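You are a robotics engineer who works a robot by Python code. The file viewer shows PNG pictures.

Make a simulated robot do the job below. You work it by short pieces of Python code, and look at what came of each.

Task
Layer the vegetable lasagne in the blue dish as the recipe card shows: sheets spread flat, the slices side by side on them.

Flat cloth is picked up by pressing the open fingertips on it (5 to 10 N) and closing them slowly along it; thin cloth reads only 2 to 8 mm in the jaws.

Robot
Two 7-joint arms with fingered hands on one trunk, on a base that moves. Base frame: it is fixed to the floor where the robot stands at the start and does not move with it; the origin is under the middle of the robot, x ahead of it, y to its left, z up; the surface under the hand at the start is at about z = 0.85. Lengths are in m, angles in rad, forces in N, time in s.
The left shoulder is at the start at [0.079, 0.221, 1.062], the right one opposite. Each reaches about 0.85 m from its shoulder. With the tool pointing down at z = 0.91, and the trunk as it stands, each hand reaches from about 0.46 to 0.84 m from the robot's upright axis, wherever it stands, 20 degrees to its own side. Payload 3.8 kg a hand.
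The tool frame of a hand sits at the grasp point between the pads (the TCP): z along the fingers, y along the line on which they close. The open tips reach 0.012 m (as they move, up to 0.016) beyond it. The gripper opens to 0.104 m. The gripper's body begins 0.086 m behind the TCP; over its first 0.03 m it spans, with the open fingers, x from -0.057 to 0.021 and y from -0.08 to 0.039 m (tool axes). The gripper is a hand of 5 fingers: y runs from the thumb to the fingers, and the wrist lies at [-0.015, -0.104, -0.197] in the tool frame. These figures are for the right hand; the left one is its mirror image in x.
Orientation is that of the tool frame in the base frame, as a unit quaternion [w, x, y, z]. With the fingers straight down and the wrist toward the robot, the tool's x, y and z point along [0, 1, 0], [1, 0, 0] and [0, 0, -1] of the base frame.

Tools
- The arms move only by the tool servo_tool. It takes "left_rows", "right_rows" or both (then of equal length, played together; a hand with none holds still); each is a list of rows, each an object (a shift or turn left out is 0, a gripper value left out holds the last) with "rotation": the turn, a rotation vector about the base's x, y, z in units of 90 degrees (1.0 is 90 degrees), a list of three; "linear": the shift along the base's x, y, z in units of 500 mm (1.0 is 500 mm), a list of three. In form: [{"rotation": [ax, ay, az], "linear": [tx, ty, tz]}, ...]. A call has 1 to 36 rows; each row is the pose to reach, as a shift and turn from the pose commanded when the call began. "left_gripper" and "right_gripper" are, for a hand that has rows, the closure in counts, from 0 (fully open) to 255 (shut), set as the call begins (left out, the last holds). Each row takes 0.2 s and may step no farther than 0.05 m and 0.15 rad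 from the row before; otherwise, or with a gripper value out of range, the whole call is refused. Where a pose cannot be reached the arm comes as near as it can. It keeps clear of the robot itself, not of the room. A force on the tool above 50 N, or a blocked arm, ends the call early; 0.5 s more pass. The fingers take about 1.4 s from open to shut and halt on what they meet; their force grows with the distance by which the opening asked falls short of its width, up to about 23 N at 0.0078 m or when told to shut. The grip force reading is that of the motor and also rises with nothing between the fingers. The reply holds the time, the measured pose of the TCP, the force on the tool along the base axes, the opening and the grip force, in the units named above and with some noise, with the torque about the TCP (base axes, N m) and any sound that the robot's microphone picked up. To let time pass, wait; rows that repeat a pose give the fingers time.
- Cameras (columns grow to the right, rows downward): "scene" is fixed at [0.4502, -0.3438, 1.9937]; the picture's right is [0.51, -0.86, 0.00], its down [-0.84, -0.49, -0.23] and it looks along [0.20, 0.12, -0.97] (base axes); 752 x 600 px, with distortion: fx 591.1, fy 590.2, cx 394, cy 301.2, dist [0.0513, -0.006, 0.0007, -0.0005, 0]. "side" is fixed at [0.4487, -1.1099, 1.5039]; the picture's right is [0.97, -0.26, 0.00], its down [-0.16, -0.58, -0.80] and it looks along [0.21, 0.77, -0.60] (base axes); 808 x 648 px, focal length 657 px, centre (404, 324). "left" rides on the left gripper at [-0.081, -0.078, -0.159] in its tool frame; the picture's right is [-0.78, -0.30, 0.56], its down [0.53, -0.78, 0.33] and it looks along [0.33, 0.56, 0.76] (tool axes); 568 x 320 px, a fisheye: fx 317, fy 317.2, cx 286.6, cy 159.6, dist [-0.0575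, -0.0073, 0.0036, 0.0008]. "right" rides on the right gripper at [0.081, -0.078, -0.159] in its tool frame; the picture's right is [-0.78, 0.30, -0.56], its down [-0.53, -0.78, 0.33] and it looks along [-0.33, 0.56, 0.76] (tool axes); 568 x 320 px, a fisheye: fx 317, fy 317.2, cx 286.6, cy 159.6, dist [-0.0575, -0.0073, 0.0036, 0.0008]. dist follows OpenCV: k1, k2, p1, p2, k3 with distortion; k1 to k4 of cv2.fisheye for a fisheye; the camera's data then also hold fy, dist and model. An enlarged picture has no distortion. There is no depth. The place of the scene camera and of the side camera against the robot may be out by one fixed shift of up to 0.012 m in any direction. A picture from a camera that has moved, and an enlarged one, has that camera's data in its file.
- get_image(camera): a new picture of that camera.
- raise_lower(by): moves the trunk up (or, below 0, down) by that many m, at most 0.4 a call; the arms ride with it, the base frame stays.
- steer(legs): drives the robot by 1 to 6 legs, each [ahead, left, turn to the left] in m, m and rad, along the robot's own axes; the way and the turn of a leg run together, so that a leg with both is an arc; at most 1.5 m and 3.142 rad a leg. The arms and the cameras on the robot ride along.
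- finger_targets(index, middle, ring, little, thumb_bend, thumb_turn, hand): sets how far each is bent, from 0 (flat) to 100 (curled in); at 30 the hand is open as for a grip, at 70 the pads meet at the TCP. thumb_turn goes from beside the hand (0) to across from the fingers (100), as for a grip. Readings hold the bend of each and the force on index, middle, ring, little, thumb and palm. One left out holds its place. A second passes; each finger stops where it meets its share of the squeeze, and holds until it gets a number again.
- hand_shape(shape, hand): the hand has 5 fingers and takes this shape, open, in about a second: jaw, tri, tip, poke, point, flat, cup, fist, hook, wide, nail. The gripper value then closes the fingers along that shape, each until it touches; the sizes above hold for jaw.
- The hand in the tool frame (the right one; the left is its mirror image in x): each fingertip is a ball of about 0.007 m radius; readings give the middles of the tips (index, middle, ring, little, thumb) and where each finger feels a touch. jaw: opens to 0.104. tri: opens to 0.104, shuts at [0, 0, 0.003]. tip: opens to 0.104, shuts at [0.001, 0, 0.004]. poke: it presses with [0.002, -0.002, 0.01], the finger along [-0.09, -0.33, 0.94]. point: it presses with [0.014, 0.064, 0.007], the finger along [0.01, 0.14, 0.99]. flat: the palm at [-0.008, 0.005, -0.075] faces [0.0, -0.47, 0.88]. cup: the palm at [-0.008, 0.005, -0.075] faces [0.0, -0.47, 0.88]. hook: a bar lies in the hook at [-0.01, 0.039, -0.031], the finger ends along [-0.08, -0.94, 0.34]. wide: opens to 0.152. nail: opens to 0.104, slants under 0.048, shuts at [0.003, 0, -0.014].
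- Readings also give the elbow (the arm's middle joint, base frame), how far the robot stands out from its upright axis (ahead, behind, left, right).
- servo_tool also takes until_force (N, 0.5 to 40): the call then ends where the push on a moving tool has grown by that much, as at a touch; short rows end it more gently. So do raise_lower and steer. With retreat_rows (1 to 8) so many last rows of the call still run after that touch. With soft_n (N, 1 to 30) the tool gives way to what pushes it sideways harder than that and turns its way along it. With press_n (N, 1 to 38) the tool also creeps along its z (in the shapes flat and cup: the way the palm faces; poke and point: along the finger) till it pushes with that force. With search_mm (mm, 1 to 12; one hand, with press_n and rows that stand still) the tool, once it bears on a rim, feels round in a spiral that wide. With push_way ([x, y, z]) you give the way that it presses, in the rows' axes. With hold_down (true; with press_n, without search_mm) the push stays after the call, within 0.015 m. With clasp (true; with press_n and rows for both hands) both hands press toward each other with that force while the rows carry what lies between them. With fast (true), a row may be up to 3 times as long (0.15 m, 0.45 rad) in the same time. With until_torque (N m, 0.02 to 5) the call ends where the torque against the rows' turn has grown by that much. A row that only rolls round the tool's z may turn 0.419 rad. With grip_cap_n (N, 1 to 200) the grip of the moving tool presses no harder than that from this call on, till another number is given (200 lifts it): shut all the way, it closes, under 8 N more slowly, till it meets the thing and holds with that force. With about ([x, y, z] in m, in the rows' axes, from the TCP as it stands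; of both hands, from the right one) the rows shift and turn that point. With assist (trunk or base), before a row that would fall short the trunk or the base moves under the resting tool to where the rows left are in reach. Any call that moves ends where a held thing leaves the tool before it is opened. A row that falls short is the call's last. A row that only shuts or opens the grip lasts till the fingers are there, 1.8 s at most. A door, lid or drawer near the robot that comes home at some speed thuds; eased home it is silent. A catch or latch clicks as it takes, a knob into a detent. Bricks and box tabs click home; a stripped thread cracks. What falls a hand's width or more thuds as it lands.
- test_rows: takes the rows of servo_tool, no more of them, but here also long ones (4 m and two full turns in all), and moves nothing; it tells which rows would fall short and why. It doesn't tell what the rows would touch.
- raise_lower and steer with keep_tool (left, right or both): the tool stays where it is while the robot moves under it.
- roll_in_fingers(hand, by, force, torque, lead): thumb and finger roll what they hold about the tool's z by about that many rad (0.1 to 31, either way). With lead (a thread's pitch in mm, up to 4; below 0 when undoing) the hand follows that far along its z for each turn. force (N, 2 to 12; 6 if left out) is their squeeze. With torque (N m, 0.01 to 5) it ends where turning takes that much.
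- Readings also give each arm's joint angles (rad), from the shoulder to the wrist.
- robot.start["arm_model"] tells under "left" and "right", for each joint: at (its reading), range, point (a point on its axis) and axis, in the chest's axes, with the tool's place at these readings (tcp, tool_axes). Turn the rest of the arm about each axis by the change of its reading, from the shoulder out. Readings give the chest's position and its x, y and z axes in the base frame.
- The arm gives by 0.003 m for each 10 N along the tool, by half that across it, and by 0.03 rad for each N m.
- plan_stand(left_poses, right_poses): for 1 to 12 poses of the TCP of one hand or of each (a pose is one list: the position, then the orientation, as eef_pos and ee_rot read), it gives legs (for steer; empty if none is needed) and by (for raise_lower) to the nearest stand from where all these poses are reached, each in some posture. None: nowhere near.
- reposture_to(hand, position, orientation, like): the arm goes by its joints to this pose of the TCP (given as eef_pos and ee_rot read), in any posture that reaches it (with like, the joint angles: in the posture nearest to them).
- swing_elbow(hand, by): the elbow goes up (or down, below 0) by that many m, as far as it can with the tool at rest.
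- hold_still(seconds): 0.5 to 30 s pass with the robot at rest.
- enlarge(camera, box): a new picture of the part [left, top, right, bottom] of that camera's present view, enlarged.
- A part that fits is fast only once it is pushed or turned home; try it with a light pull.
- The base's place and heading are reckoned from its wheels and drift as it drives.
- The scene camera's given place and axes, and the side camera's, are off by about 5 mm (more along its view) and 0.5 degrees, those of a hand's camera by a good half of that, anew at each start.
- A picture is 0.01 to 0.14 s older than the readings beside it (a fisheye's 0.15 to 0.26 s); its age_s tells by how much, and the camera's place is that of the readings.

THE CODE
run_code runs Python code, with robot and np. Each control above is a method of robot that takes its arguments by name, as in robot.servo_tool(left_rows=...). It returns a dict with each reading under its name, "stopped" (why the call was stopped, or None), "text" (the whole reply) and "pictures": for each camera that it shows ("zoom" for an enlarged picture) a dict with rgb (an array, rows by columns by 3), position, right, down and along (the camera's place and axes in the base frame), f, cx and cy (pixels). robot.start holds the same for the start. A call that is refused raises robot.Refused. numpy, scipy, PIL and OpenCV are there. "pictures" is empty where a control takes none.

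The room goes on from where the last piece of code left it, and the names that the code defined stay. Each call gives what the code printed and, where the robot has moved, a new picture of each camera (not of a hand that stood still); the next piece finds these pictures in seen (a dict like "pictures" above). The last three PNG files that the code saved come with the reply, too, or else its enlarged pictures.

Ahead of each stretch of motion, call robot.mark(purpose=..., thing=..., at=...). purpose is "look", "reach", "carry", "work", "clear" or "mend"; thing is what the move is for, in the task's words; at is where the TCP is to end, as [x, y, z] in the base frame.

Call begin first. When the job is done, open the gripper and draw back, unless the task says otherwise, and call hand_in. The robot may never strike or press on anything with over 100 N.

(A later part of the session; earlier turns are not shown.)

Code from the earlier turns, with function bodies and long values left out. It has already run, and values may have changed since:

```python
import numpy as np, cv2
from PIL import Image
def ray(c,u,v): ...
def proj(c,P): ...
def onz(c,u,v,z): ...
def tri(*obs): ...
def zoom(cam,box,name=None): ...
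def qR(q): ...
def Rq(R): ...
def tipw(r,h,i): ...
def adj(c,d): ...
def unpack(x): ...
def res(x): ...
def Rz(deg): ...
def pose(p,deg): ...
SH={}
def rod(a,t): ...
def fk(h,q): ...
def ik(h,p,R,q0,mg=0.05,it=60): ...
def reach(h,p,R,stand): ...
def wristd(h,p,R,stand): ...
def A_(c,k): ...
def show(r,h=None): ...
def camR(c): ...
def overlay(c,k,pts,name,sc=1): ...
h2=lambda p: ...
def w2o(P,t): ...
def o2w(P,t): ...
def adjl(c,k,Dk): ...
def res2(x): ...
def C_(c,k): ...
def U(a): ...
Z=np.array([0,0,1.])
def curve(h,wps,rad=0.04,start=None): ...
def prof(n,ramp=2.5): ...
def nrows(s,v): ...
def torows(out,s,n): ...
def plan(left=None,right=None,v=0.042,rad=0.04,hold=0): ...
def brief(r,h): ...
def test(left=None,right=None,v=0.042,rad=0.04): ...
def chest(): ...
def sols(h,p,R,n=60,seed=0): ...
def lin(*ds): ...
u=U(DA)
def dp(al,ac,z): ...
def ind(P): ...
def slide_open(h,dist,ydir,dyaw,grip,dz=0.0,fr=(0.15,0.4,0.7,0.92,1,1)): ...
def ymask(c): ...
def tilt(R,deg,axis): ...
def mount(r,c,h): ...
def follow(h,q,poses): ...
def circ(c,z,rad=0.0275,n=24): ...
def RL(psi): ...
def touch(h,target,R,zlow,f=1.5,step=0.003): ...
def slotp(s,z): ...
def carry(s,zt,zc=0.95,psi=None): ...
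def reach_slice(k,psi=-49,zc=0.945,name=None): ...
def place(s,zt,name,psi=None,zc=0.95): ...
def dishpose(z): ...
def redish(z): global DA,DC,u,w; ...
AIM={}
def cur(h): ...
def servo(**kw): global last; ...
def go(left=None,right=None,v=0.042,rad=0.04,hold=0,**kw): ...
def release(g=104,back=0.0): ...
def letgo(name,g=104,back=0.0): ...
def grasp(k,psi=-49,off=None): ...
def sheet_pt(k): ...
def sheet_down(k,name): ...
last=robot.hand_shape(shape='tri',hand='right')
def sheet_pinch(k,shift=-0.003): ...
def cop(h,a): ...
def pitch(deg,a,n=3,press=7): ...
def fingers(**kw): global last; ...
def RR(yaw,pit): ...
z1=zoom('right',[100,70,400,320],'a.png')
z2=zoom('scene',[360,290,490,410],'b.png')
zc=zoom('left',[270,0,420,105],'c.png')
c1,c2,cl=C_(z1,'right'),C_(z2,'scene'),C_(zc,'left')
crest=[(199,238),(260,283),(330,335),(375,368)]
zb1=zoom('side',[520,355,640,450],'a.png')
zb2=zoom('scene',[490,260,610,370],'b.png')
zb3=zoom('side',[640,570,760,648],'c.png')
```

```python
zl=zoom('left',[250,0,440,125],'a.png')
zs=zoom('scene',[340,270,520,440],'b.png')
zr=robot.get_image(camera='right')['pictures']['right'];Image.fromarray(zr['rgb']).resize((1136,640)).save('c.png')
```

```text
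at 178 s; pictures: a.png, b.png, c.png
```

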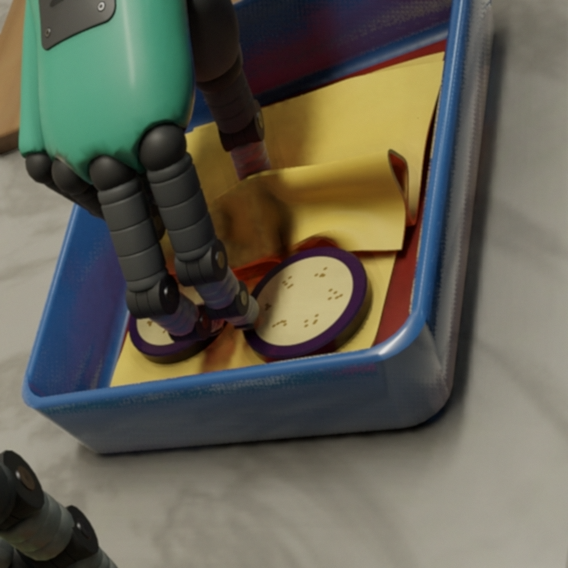

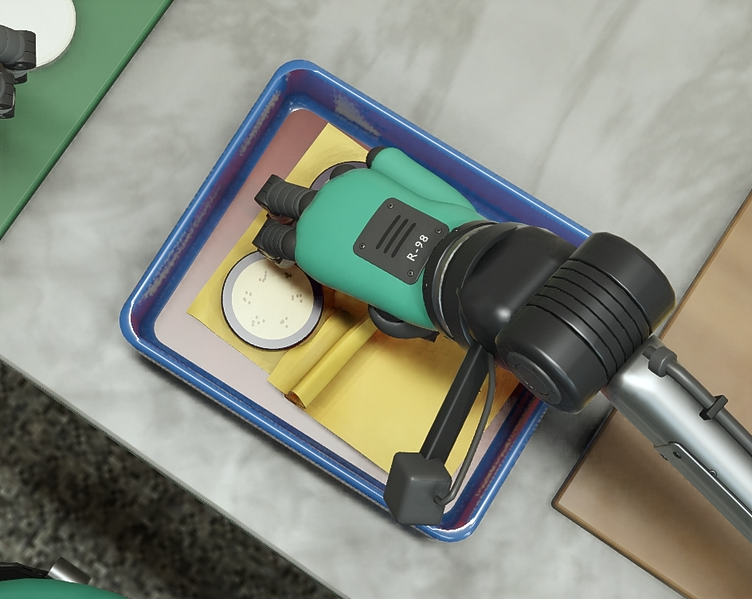

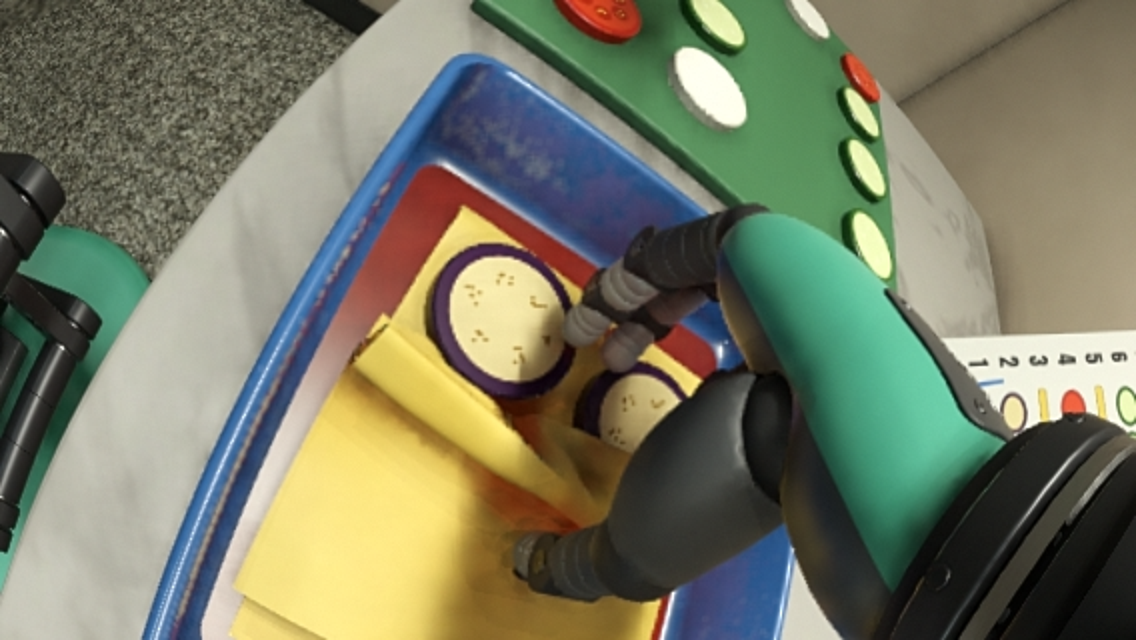

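```python
sc=robot.get_image(camera='scene')['pictures']['scene'];sd=robot.get_image(camera='side')['pictures']['side']
Image.fromarray(sc['rgb']).resize((1504,1200)).save('a.png');Image.fromarray(sd['rgb']).resize((1616,1296)).save('b.png')
P,e=tri((C_(zb2,'scene'),457,120),(C_(zb1,'side'),405,131));print(P,e)
Image.fromarray(np.hstack([cv2.resize(zb1['rgb'],None,fx=1,fy=1)[:560],zb2['rgb'][:560]])).save('c.png');print(zb1['rgb'].shape,zb2['rgb'].shape,zb3['rgb'].shape)
```

```text
[ 0.8898 -0.4736  0.8667] [0.0002, 0.0002]
(648, 808, 3) (599, 752, 3) (648, 808, 3)
at 178 s; pictures: a.png, b.png, c.png
```

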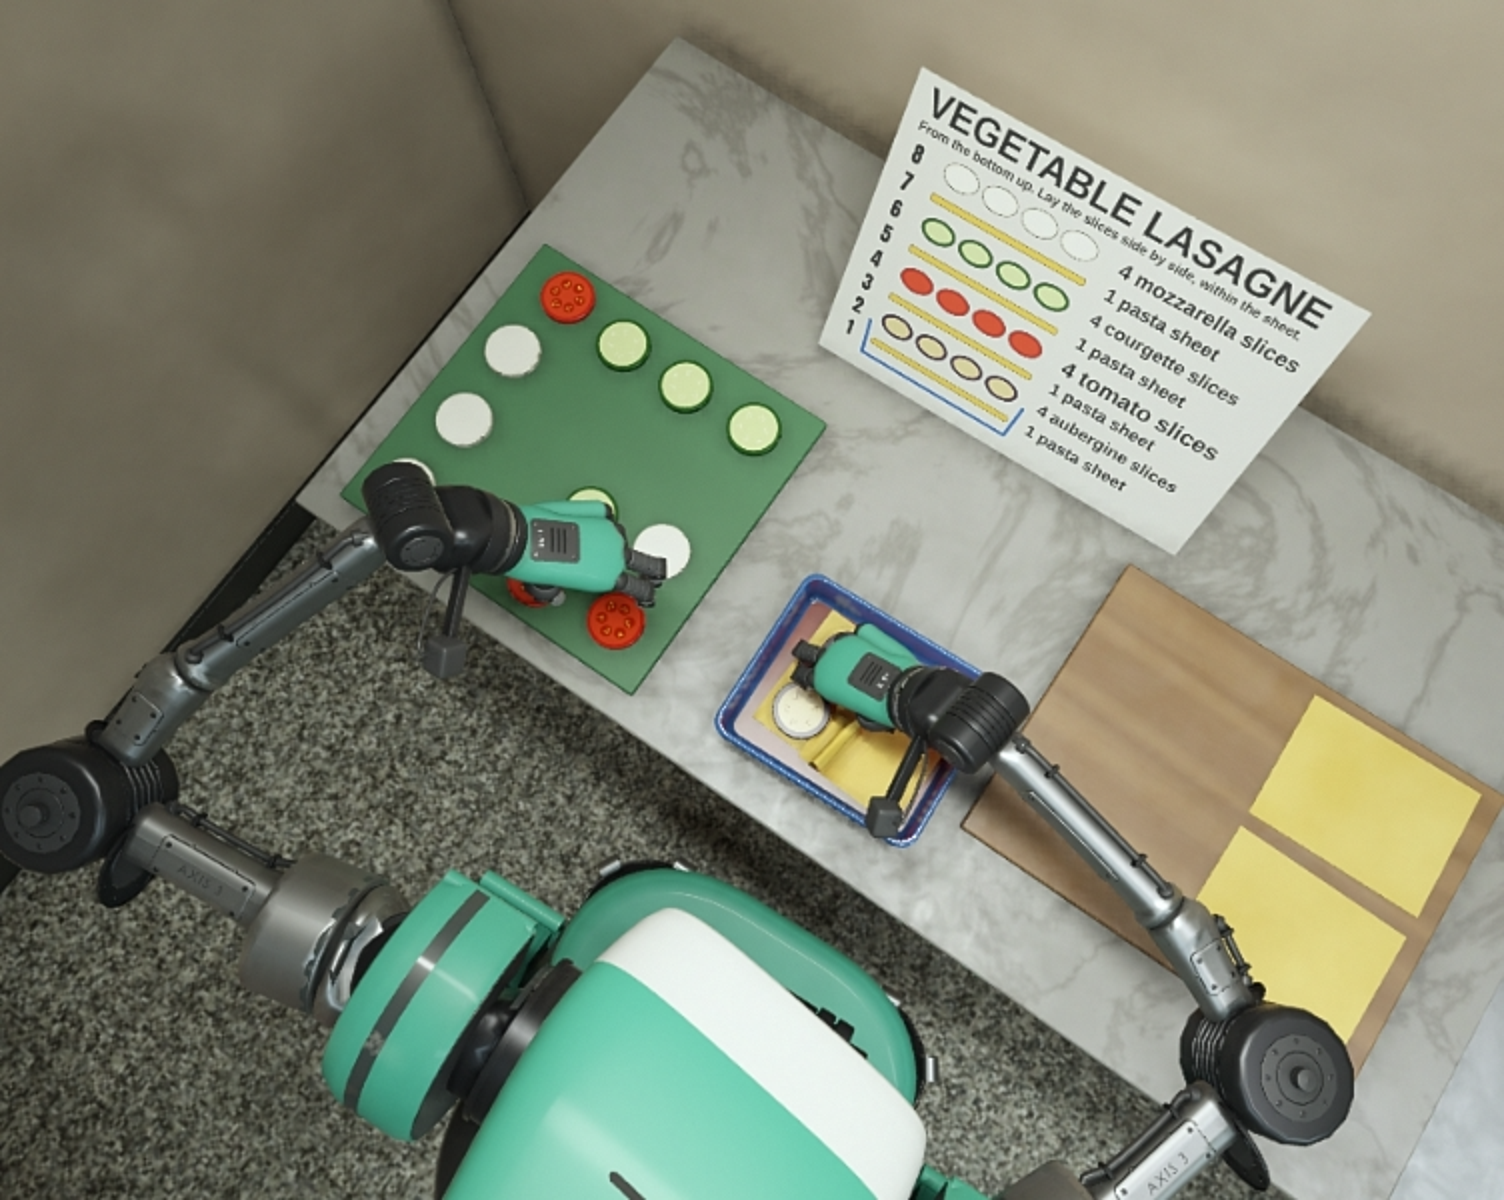

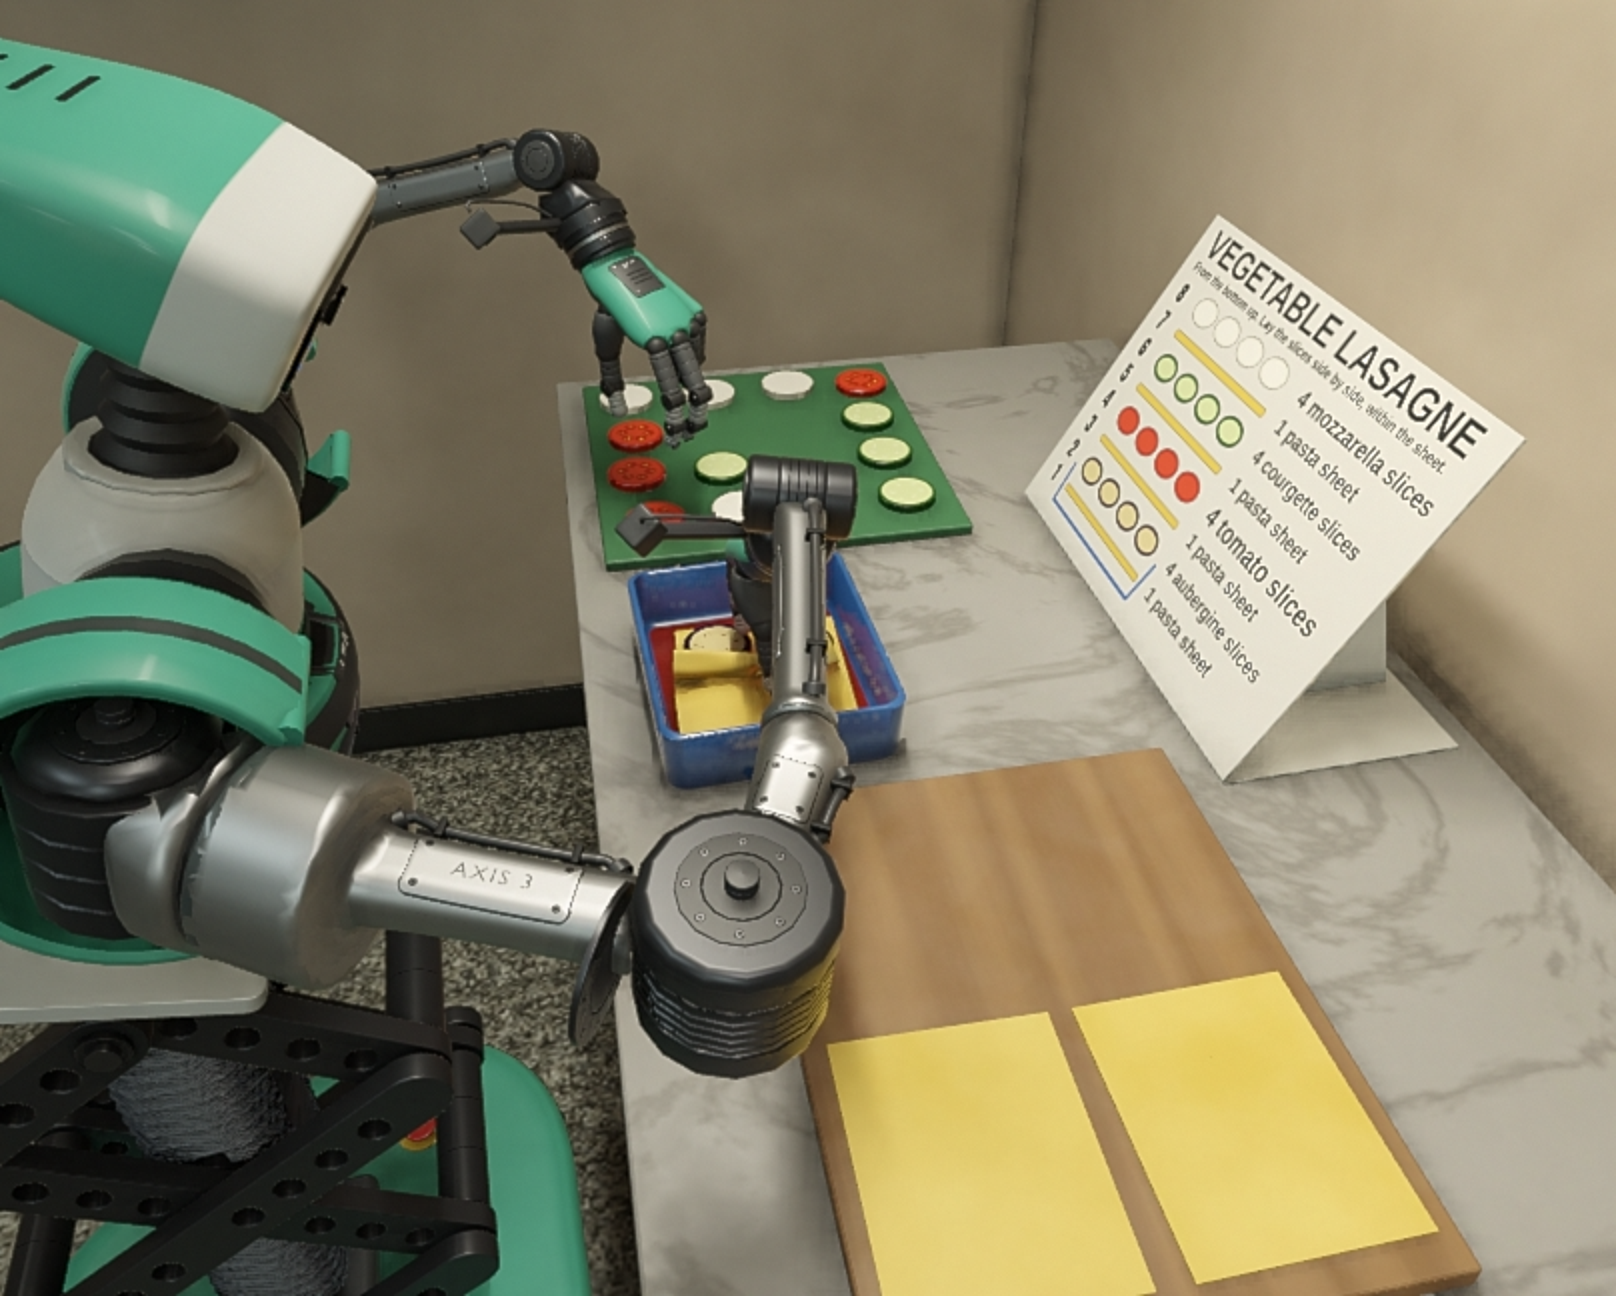

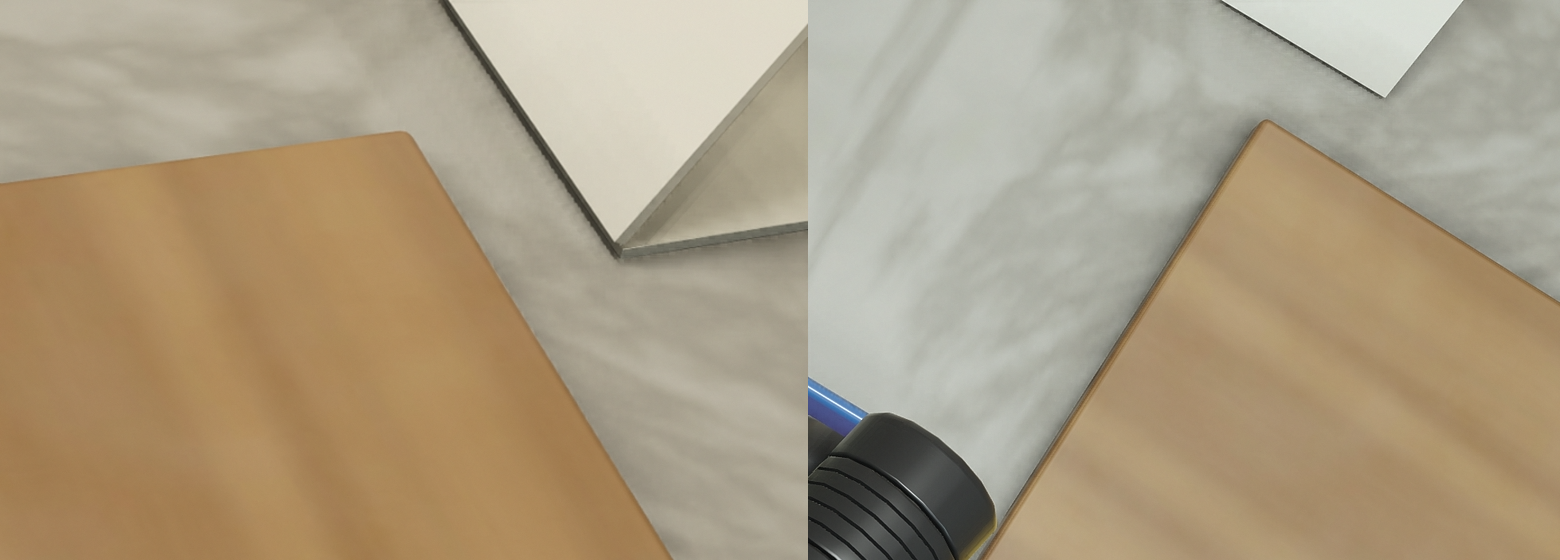

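```python
c=C_(sc,'scene')
BNL=onz(c,962/2-0.25,826/2-0.25,0.8667);BFL=P.copy();print(BNL,BFL,np.degrees(np.arctan2(*(BFL-BNL)[1::-1])))
AIM.pop('right',None)
p,R=cur('right');print(ind(p))
robot.mark(purpose='mend',thing='second pasta sheet',at=[float(x) for x in dp(0.001,ind(p)[1],0.8825)])
d=-u*0.015
r=servo(right_rows=lin(Z*0.003+d*0.1,Z*0.003+d*0.4,Z*0.003+d*0.75,Z*0.0028+d,Z*0.0025+d,Z*0.0025+d,Z*0.0025+d,Z*0.0025+d),right_gripper=255,grip_cap_n=16)
print(r['right_fingertips'],r['right_shape'])
zl=zoom('left',[250,0,440,125],'a.png')
```

```text
[ 0.5845 -0.4537  0.8667] [ 0.8898 -0.4736  0.8667] -3.7363618503513747
[ 0.0161 -0.0008  0.8799]
right t 179.9 stop None pos [ 0.6275 -0.3168  0.8809] rpy [ 0.3  0.2 85.5] F [-0.4, 0.2, 0.4] w 0.0107 gf 0.0 ff [0.0, 0.0, 0.0, 0.1, 0.0, 0.0] elbow [0.5203, -0.7284, 1.0304]
[[0.0081, 0.0105, 0.0042], [-0.009, 0.0098, 0.0045], [-0.0255, -0.0069, -0.0549], [-0.0362, -0.0093, -0.0617], [-0.0002, -0.0169, 0.0025]] tri
at 180 s; pictures: scene, right, side, a.png
```

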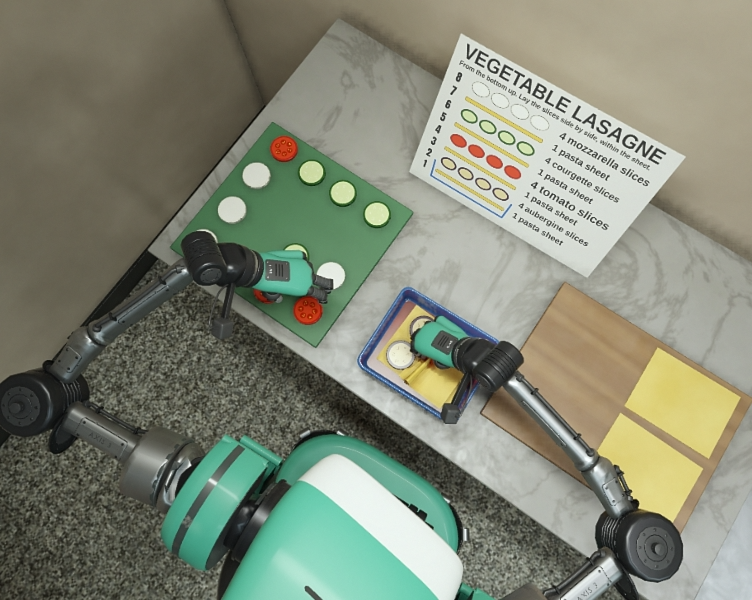

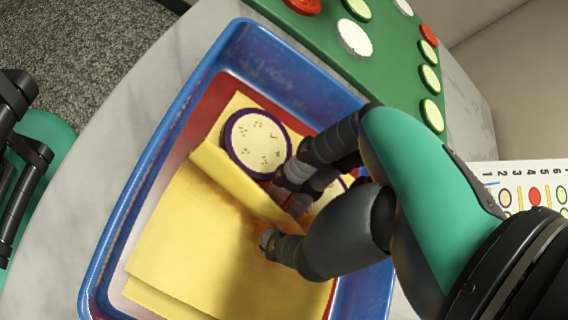

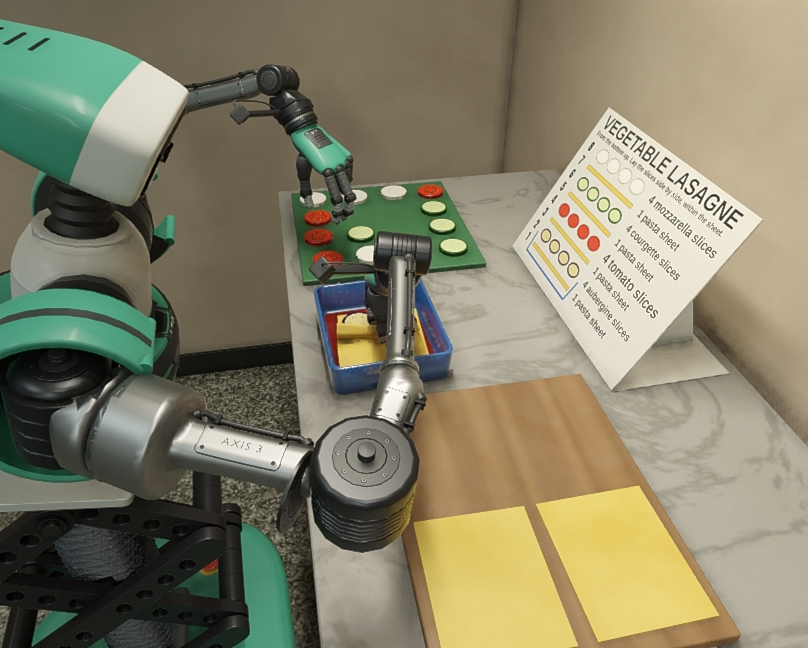

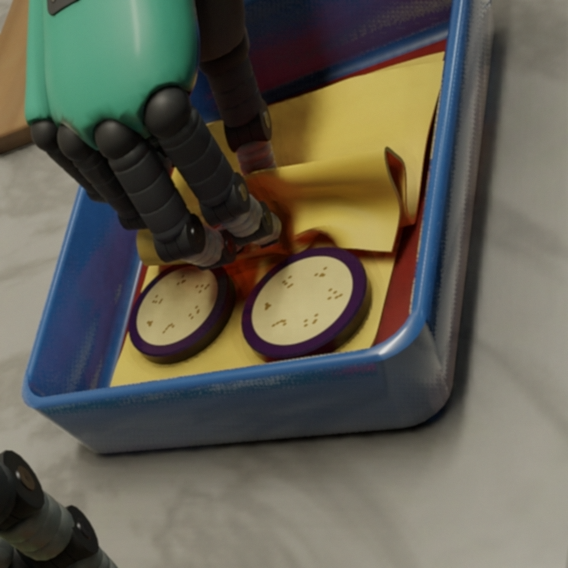

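```python
r=robot.get_image(camera='right');print(r['text'][:1500])
zl=zoom('left',[270,10,420,110],'a.png');zr=zoom('right',[170,110,390,300],'b.png')
```

```text
taken
at 182 s; pictures: a.png, b.png
```

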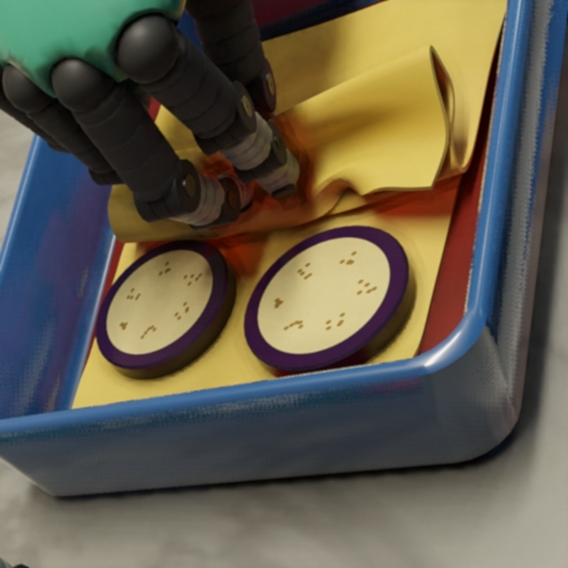

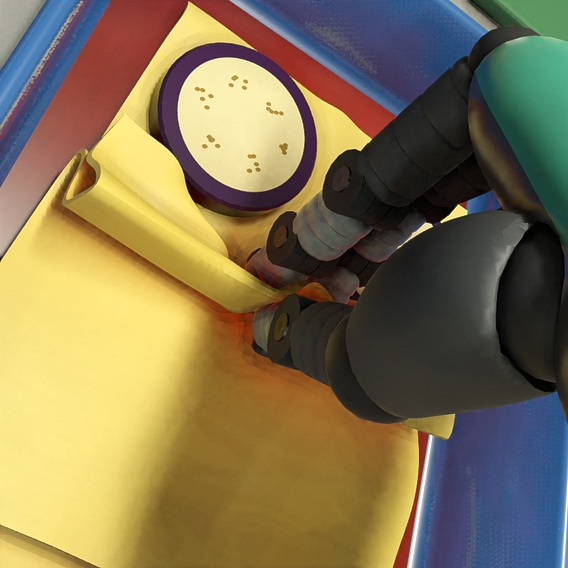

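```python
AIM.pop('right',None)
BA=86.3;bu=U(BA);bw=U(BA-90)
BE=BNL+(BFL-BNL)*((0.80-BNL[0])/(BFL[0]-BNL[0]));BE[2]=0;print('board edge',BE)
def bp(al,ac,z): return BE+bu*al+bw*ac+Z*z
def inb(P): return np.array([(P-BE)@bu,(P-BE)@bw,P[2]])
robot.mark(purpose='mend',thing='second pasta sheet',at=[float(x) for x in bp(-0.165,0,1.01)])
r=servo(right_rows=lin(Z*0.006,Z*0.018-u*0.002,Z*0.036-u*0.007),grip_cap_n=20,right_gripper=255)
assert r['stopped'] is None and r['right_grasp_force']>5
r=go(right=[(dp(-0.03,0,0.99),Rz(85.5)),(dp(-0.04,0.01,1.055),Rz(85.5)),(bp(-0.15,-0.01,1.05),Rz(BA)),(bp(-0.165,0,1.015),Rz(BA))],v=0.038,rad=0.05)
zs=zoom('scene',[340,270,520,440],'b.png');zd=zoom('side',[400,300,680,560],'a.png')
```

```text
board edge [ 0.8    -0.4678  0.    ]
right t 182.7 stop None pos [ 0.6284 -0.326   0.9188] rpy [ 0.2  0.2 85.4] F [-0.4, -0.4, -0.7] w 0.0001 gf 19.9 ff [0.0, 0.1, 0.1, 0.0, 0.0, 0.1] elbow [0.5169, -0.7326, 1.0518]
right t 186.4 stop None pos [ 0.7892 -0.6305  1.0144] rpy [-0.1 -0.1 86.6] F [0.6, 0.1, -0.7] w 0.0001 gf 19.7 ff [0.0, 0.0, 0.1, 0.0, 0.1, 0.0] elbow [0.4943, -0.7714, 1.0875]
at 187 s; pictures: scene, right, side, b.png, a.png
```

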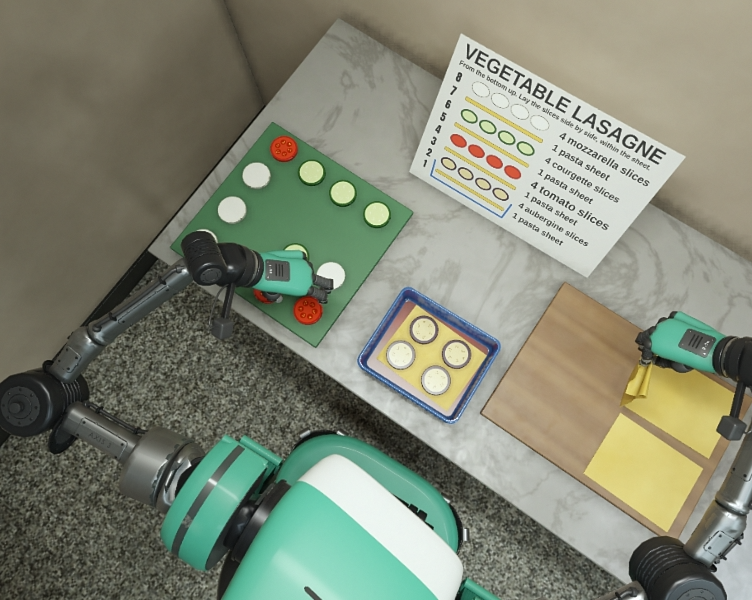

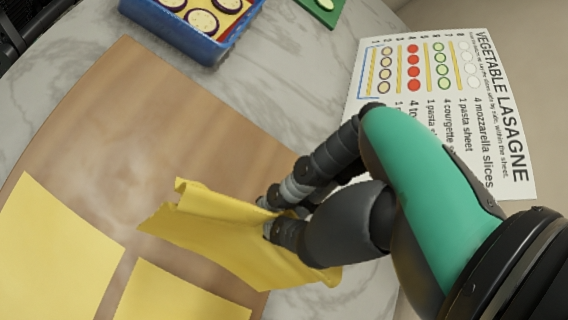

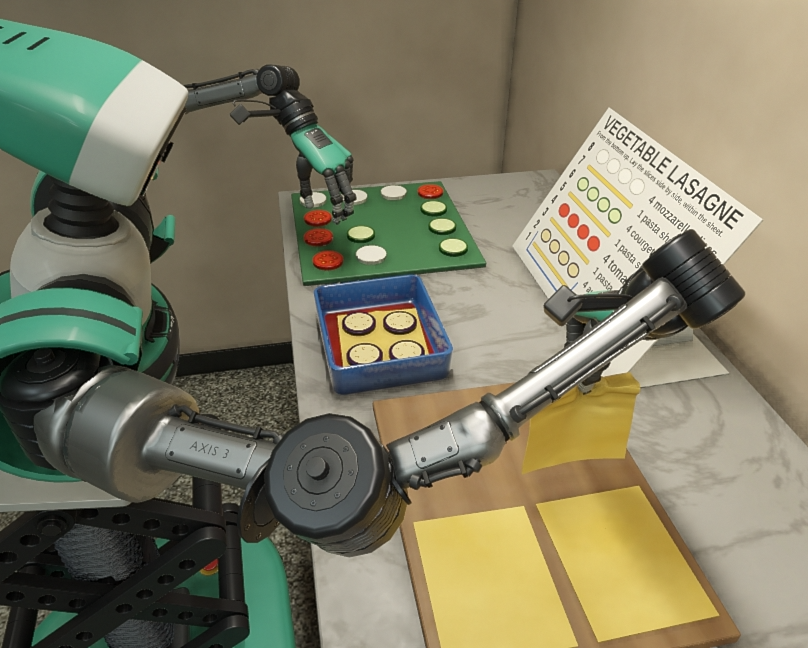

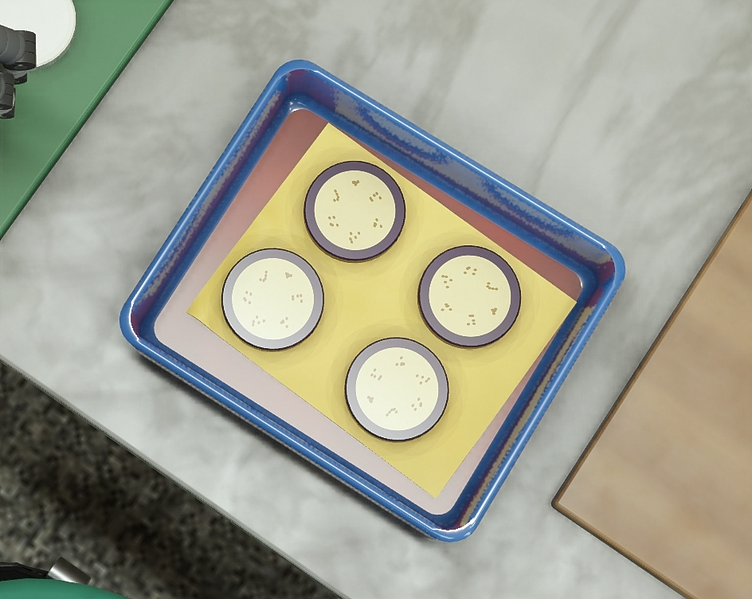

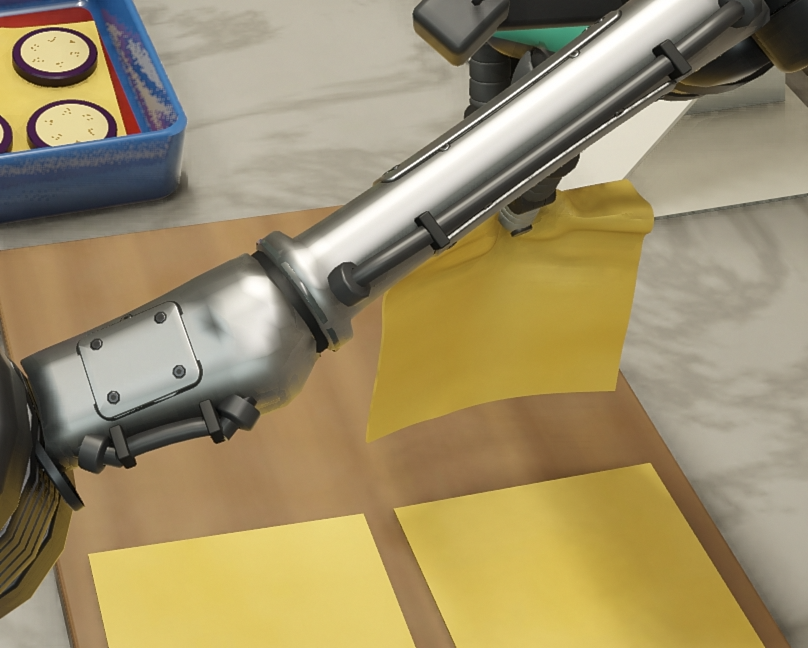

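```python
redish(zs);ZS1=zs
c=C_(zs,'scene')
for n,uv in dict(FL=(355,210),NL=(272,298),FR=(469,296),NR=(396,388)).items(): print(n,ind(onz(c,*uv,0.866)).round(4))
for uv in [(328,124),(188,314),(436,499),(577,301)]: print(ind(onz(c,*uv,0.858)).round(4))
lf=robot.get_image(camera='left')['pictures']['left'];print(proj(C_(lf,'left'),[cur('right')[0],cur('right')[0]-Z*0.11]))
zl=zoom('left',[130,0,300,110],'b.png');z2=zoom('scene',[590,320,700,430],'c.png');zr=zoom('right',[110,140,380,310],'d.png')
```

```text
dish [ 0.6266 -0.3184  0.    ] 88.6 (213.96763610839844, 179.54928588867188)
FL [0.0351 0.0396 0.866 ]
NL [ 0.0478 -0.0256  0.866 ]
FR [-0.0418  0.032   0.866 ]
NR [-0.034  -0.0314  0.866 ]
[0.0735 0.0745 0.858 ]
[ 0.0824 -0.0562  0.858 ]
[-0.0826 -0.0694  0.858 ]
[-0.0931  0.0624  0.858 ]
[[248.3895 -99.689 ]
 [280.1975 -65.6622]]
at 190 s; pictures: b.png, c.png, d.png
```

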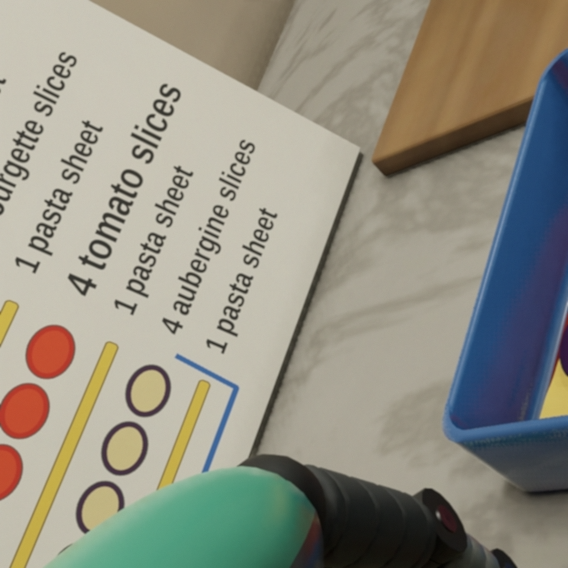

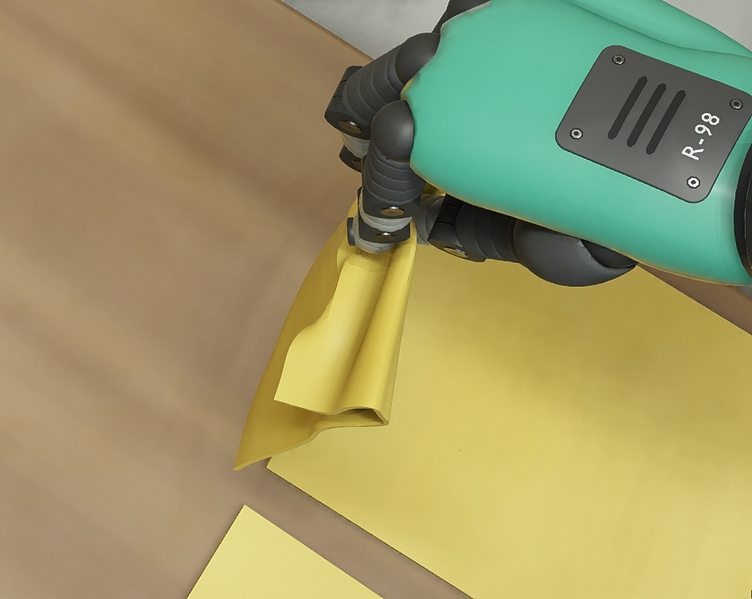

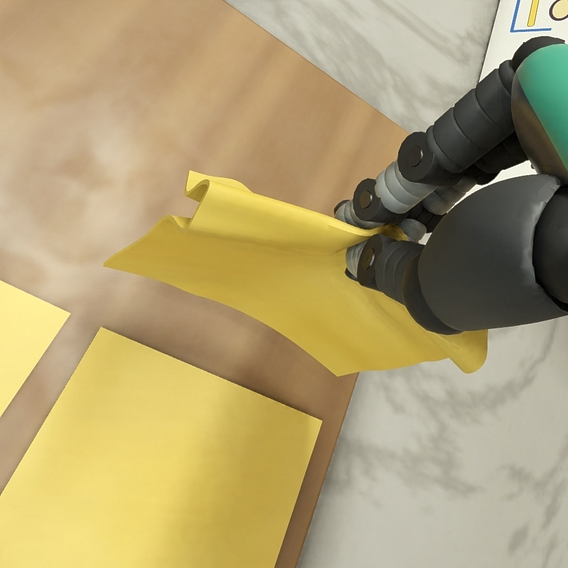

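```python
cs,cd,cr=C_(z2,'scene'),C_(zd,'side'),C_(zr,'right')
print('tcp',inb(cur('right')[0]))
for n,o in dict(nb=[(cs,235,468),(cd,367,442),(cr,104,265)],fb=[(cd,615,390),(cr,337,377)],sn=[(cs,274,400),(cr,190,171)],crest=[(cs,388,424),(cr,208,180)]).items():
    P,e=tri(*o);print(n,inb(P).round(4),e)
for k in 'CD':
    m,a,l=SH[k];print(k,inb(np.r_[m[:2],0]),a,l)
```

```text
tcp [-0.165  0.     1.015]
nb [-0.1923 -0.0677  0.9002] [0.002, 0.0023, 0.0025]
fb [-0.1899  0.0598  0.9052] [0.0008, 0.0008]
sn [-0.168  -0.0671  0.9911] [0.0016, 0.0016]
crest [-0.1864 -0.0666  1.0365] [0.0025, 0.0025]
C [-0.2931 -0.1373  0.    ] 84.99125254473837 0.16747719070342837
D [-0.2929  0.0119  0.    ] 87.23034018347802 0.16716414858342543
at 190 s; pictures: none, as the robot has not moved
```

```python
def RB(pit,yaw=0): return tilt(Rz(BA+yaw),pit,bw)
wp=[(bp(-0.160,0,0.986),RB(0)),(bp(-0.125,0,0.968),RB(5)),(bp(-0.09,0,0.943),RB(14)),(bp(-0.058,0,0.917),RB(24)),(bp(-0.046,0,0.903),RB(25)),(bp(-0.046,0,0.893),RB(22))]
test(right=wp,v=0.016,rad=0.02)
robot.mark(purpose='mend',thing='second pasta sheet',at=[float(x) for x in bp(-0.046,0,0.88)])
r=go(right=wp,v=0.016,rad=0.02)
z2=zoom('scene',[520,270,680,410],'a.png');zd=zoom('side',[420,320,660,510],'b.png');zr=zoom('right',[90,100,380,320],'c.png')
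```

```text
every row is in reach
right fingertips at the last pose, as now bent (base frame): [[0.785, -0.51, 0.889], [0.805, -0.51, 0.887], [0.819, -0.542, 0.951], [0.831, -0.546, 0.955], [0.794, -0.519, 0.884]]
right t 193.2 stop None pos [ 0.7967 -0.5116  0.8915] rpy [ -0.1 -22.4  86.5] F [0.9, 0.4, 0.4] w 0.0001 gf 20.2 ff [0.0, 0.1, 0.0, 0.0, 0.1, 0.0] elbow [0.4842, -0.7697, 0.9934]
at 193 s; pictures: scene, right, side, a.png, b.png, c.png
```

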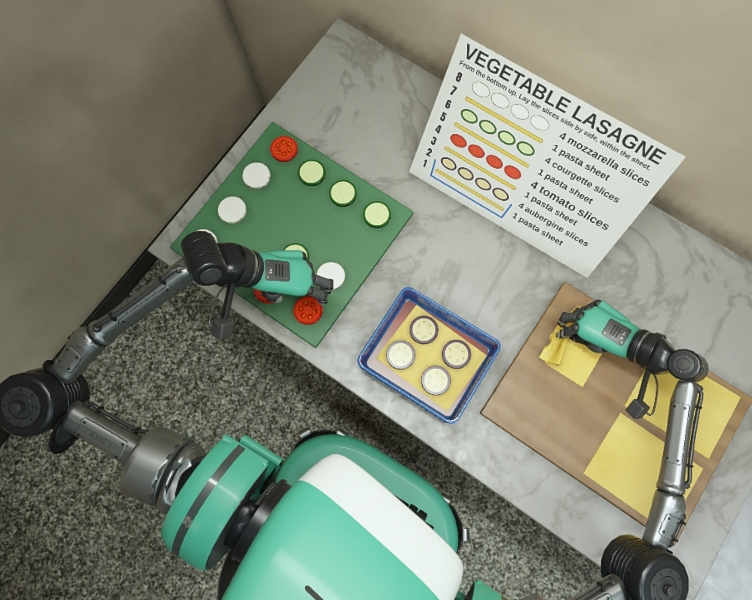

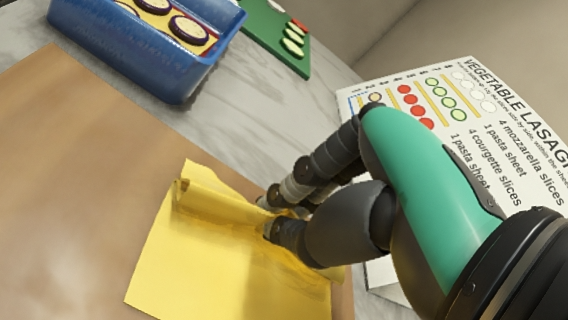

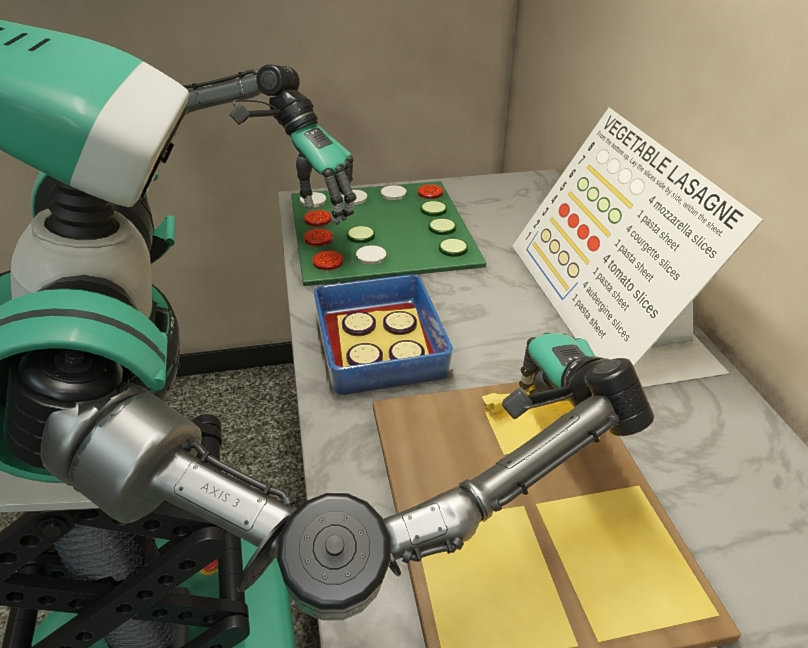

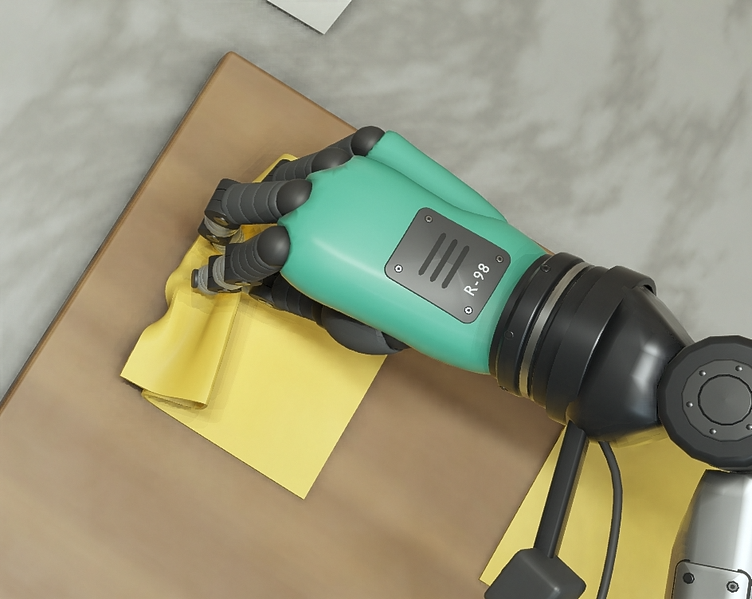

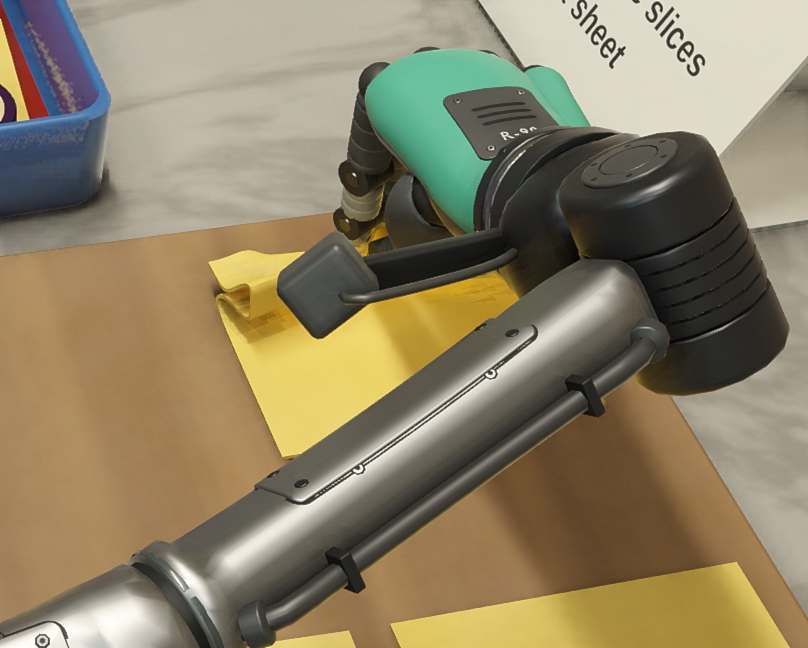

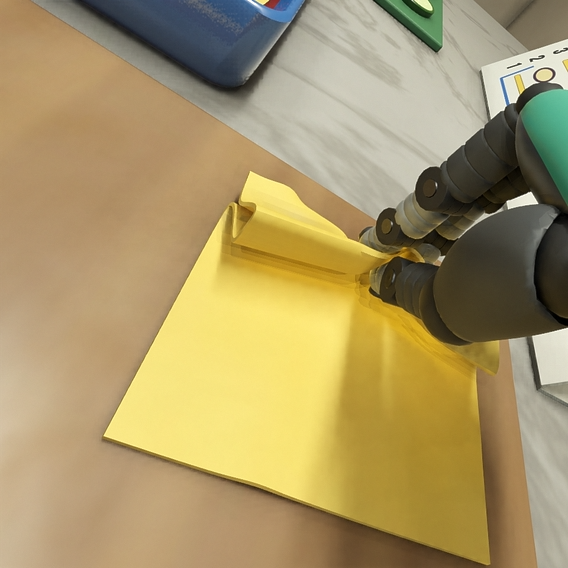

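```python
cs,cd,cr=C_(z2,'scene'),C_(zd,'side'),C_(zr,'right')
print('tcp',inb(cur('right')[0]))
for n,o in dict(nb=[(cs,305,498),(cd,284,458),(cr,103,437)],sn=[(cs,121,376),(cd,209,263),(cr,250,171)],crest=[(cs,207,406),(cd,249,290),(cr,235,243)],knee=[(cs,143,394),(cd,217,299),(cr,232,204)]).items():
    P,e=tri(*o);print(n,inb(P).round(4),e)
print('fb',inb(onz(cr,490,564,0.868)))
for uv in [(168,290),(185,250),(200,232)]: print([inb(onz(cs,*uv,z)).round(4) for z in (0.875,0.885)])
print([inb(tipw(last,'right',i)).round(4) for i in (0,1,4)], last['right_bend'])
zl=zoom('left',[200,0,320,50],'a.png');z3=zoom('scene',[535,300,600,365],'b.png')
```

```text
tcp [-0.046 -0.     0.893]
nb [-0.1298 -0.0672  0.8693] [0.0006, 0.0005, 0.0011]
sn [-0.0343 -0.0694  0.8813] [0.0009, 0.0004, 0.0011]
crest [-0.0708 -0.0632  0.8924] [0.0003, 0.005, 0.0052]
knee [-0.0472 -0.0688  0.8738] [0.0009, 0.0009, 0.0017]
fb [-0.1252  0.0664  0.868 ]
[array([-0.0325, -0.0239,  0.875 ]), array([-0.0313, -0.0268,  0.885 ])]
[array([-0.0295, -0.004 ,  0.875 ]), array([-0.0283, -0.0072,  0.885 ])]
[array([-0.0308,  0.0068,  0.875 ]), array([-0.0296,  0.0036,  0.885 ])]
[array([-0.0433, -0.0117,  0.8892]), array([-0.0413,  0.0081,  0.8877]), array([-0.0509, -0.0014,  0.8841])] [70.0, 71.0, 100.0, 100.0, 70.0, 100.0]
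at 193 s; pictures: a.png, b.png
```

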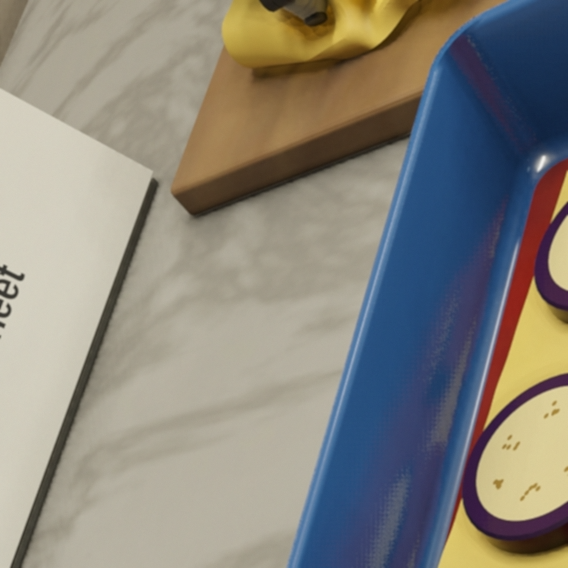

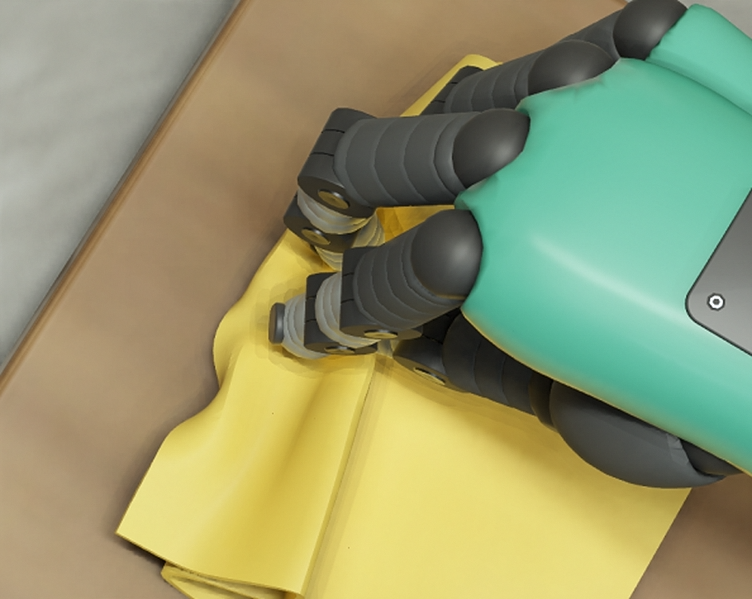

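```python
def rows_to(h,wps):
    p,Rc=cur(h)
    return [{'linear':[float(x) for x in (np.array(q)-p)/0.5],'rotation':[float(x) for x in (R*Rc.inv()).as_rotvec()/(np.pi/2)]} for q,R in wps]
wp=[(bp(-0.046,0,0.889),RB(22)),(bp(-0.046,0,0.886),RB(20)),(bp(-0.046,0,0.8845),RB(15)),(bp(-0.046,0,0.883),RB(9)),(bp(-0.046,0,0.8815),RB(4)),(bp(-0.046,0,0.879),RB(4)),(bp(-0.046,0,0.877),RB(4)),(bp(-0.046,0,0.875),RB(4))]
r=servo(right_rows=rows_to('right',wp),until_force=3.5)
print(r['right_fingertips'],r['right_touch'],r['right_wrist_torque'],[inb(tipw(last,'right',i)).round(4) for i in (0,1,4)])
z2=zoom('scene',[520,270,640,390],'a.png');zd=zoom('side',[450,340,600,460],'b.png');zr=zoom('right',[90,100,380,320],'c.png')
```

```text
right t 195.0 stop stopped in row 6 (right hand): the force on the tool changed by as much as was asked; the commanded pose now lies on the row's line, as far along as the tool got pos [ 0.7959 -0.5121  0.8826] rpy [-0.2 -9.2 86.6] F [-0.1, -0.3, 1.4] w 0.0001 gf 20.4 ff [0.0, 0.0, 0.0, 0.1, 0.1, 0.0] elbow [0.4995, -0.7586, 1.0176]
Traceback (most recent call last):
  File "code102", line 7, in <module>
    print(r['right_fingertips'],r['right_touch'],r['right_wrist_torque'],[inb(tipw(last,'right',i)).round(4) for i in (0,1,4)])
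                                ~^^^^^^^^^^^^^^^
KeyError: 'right_touch'
at 195 s; pictures: scene, right, side
```

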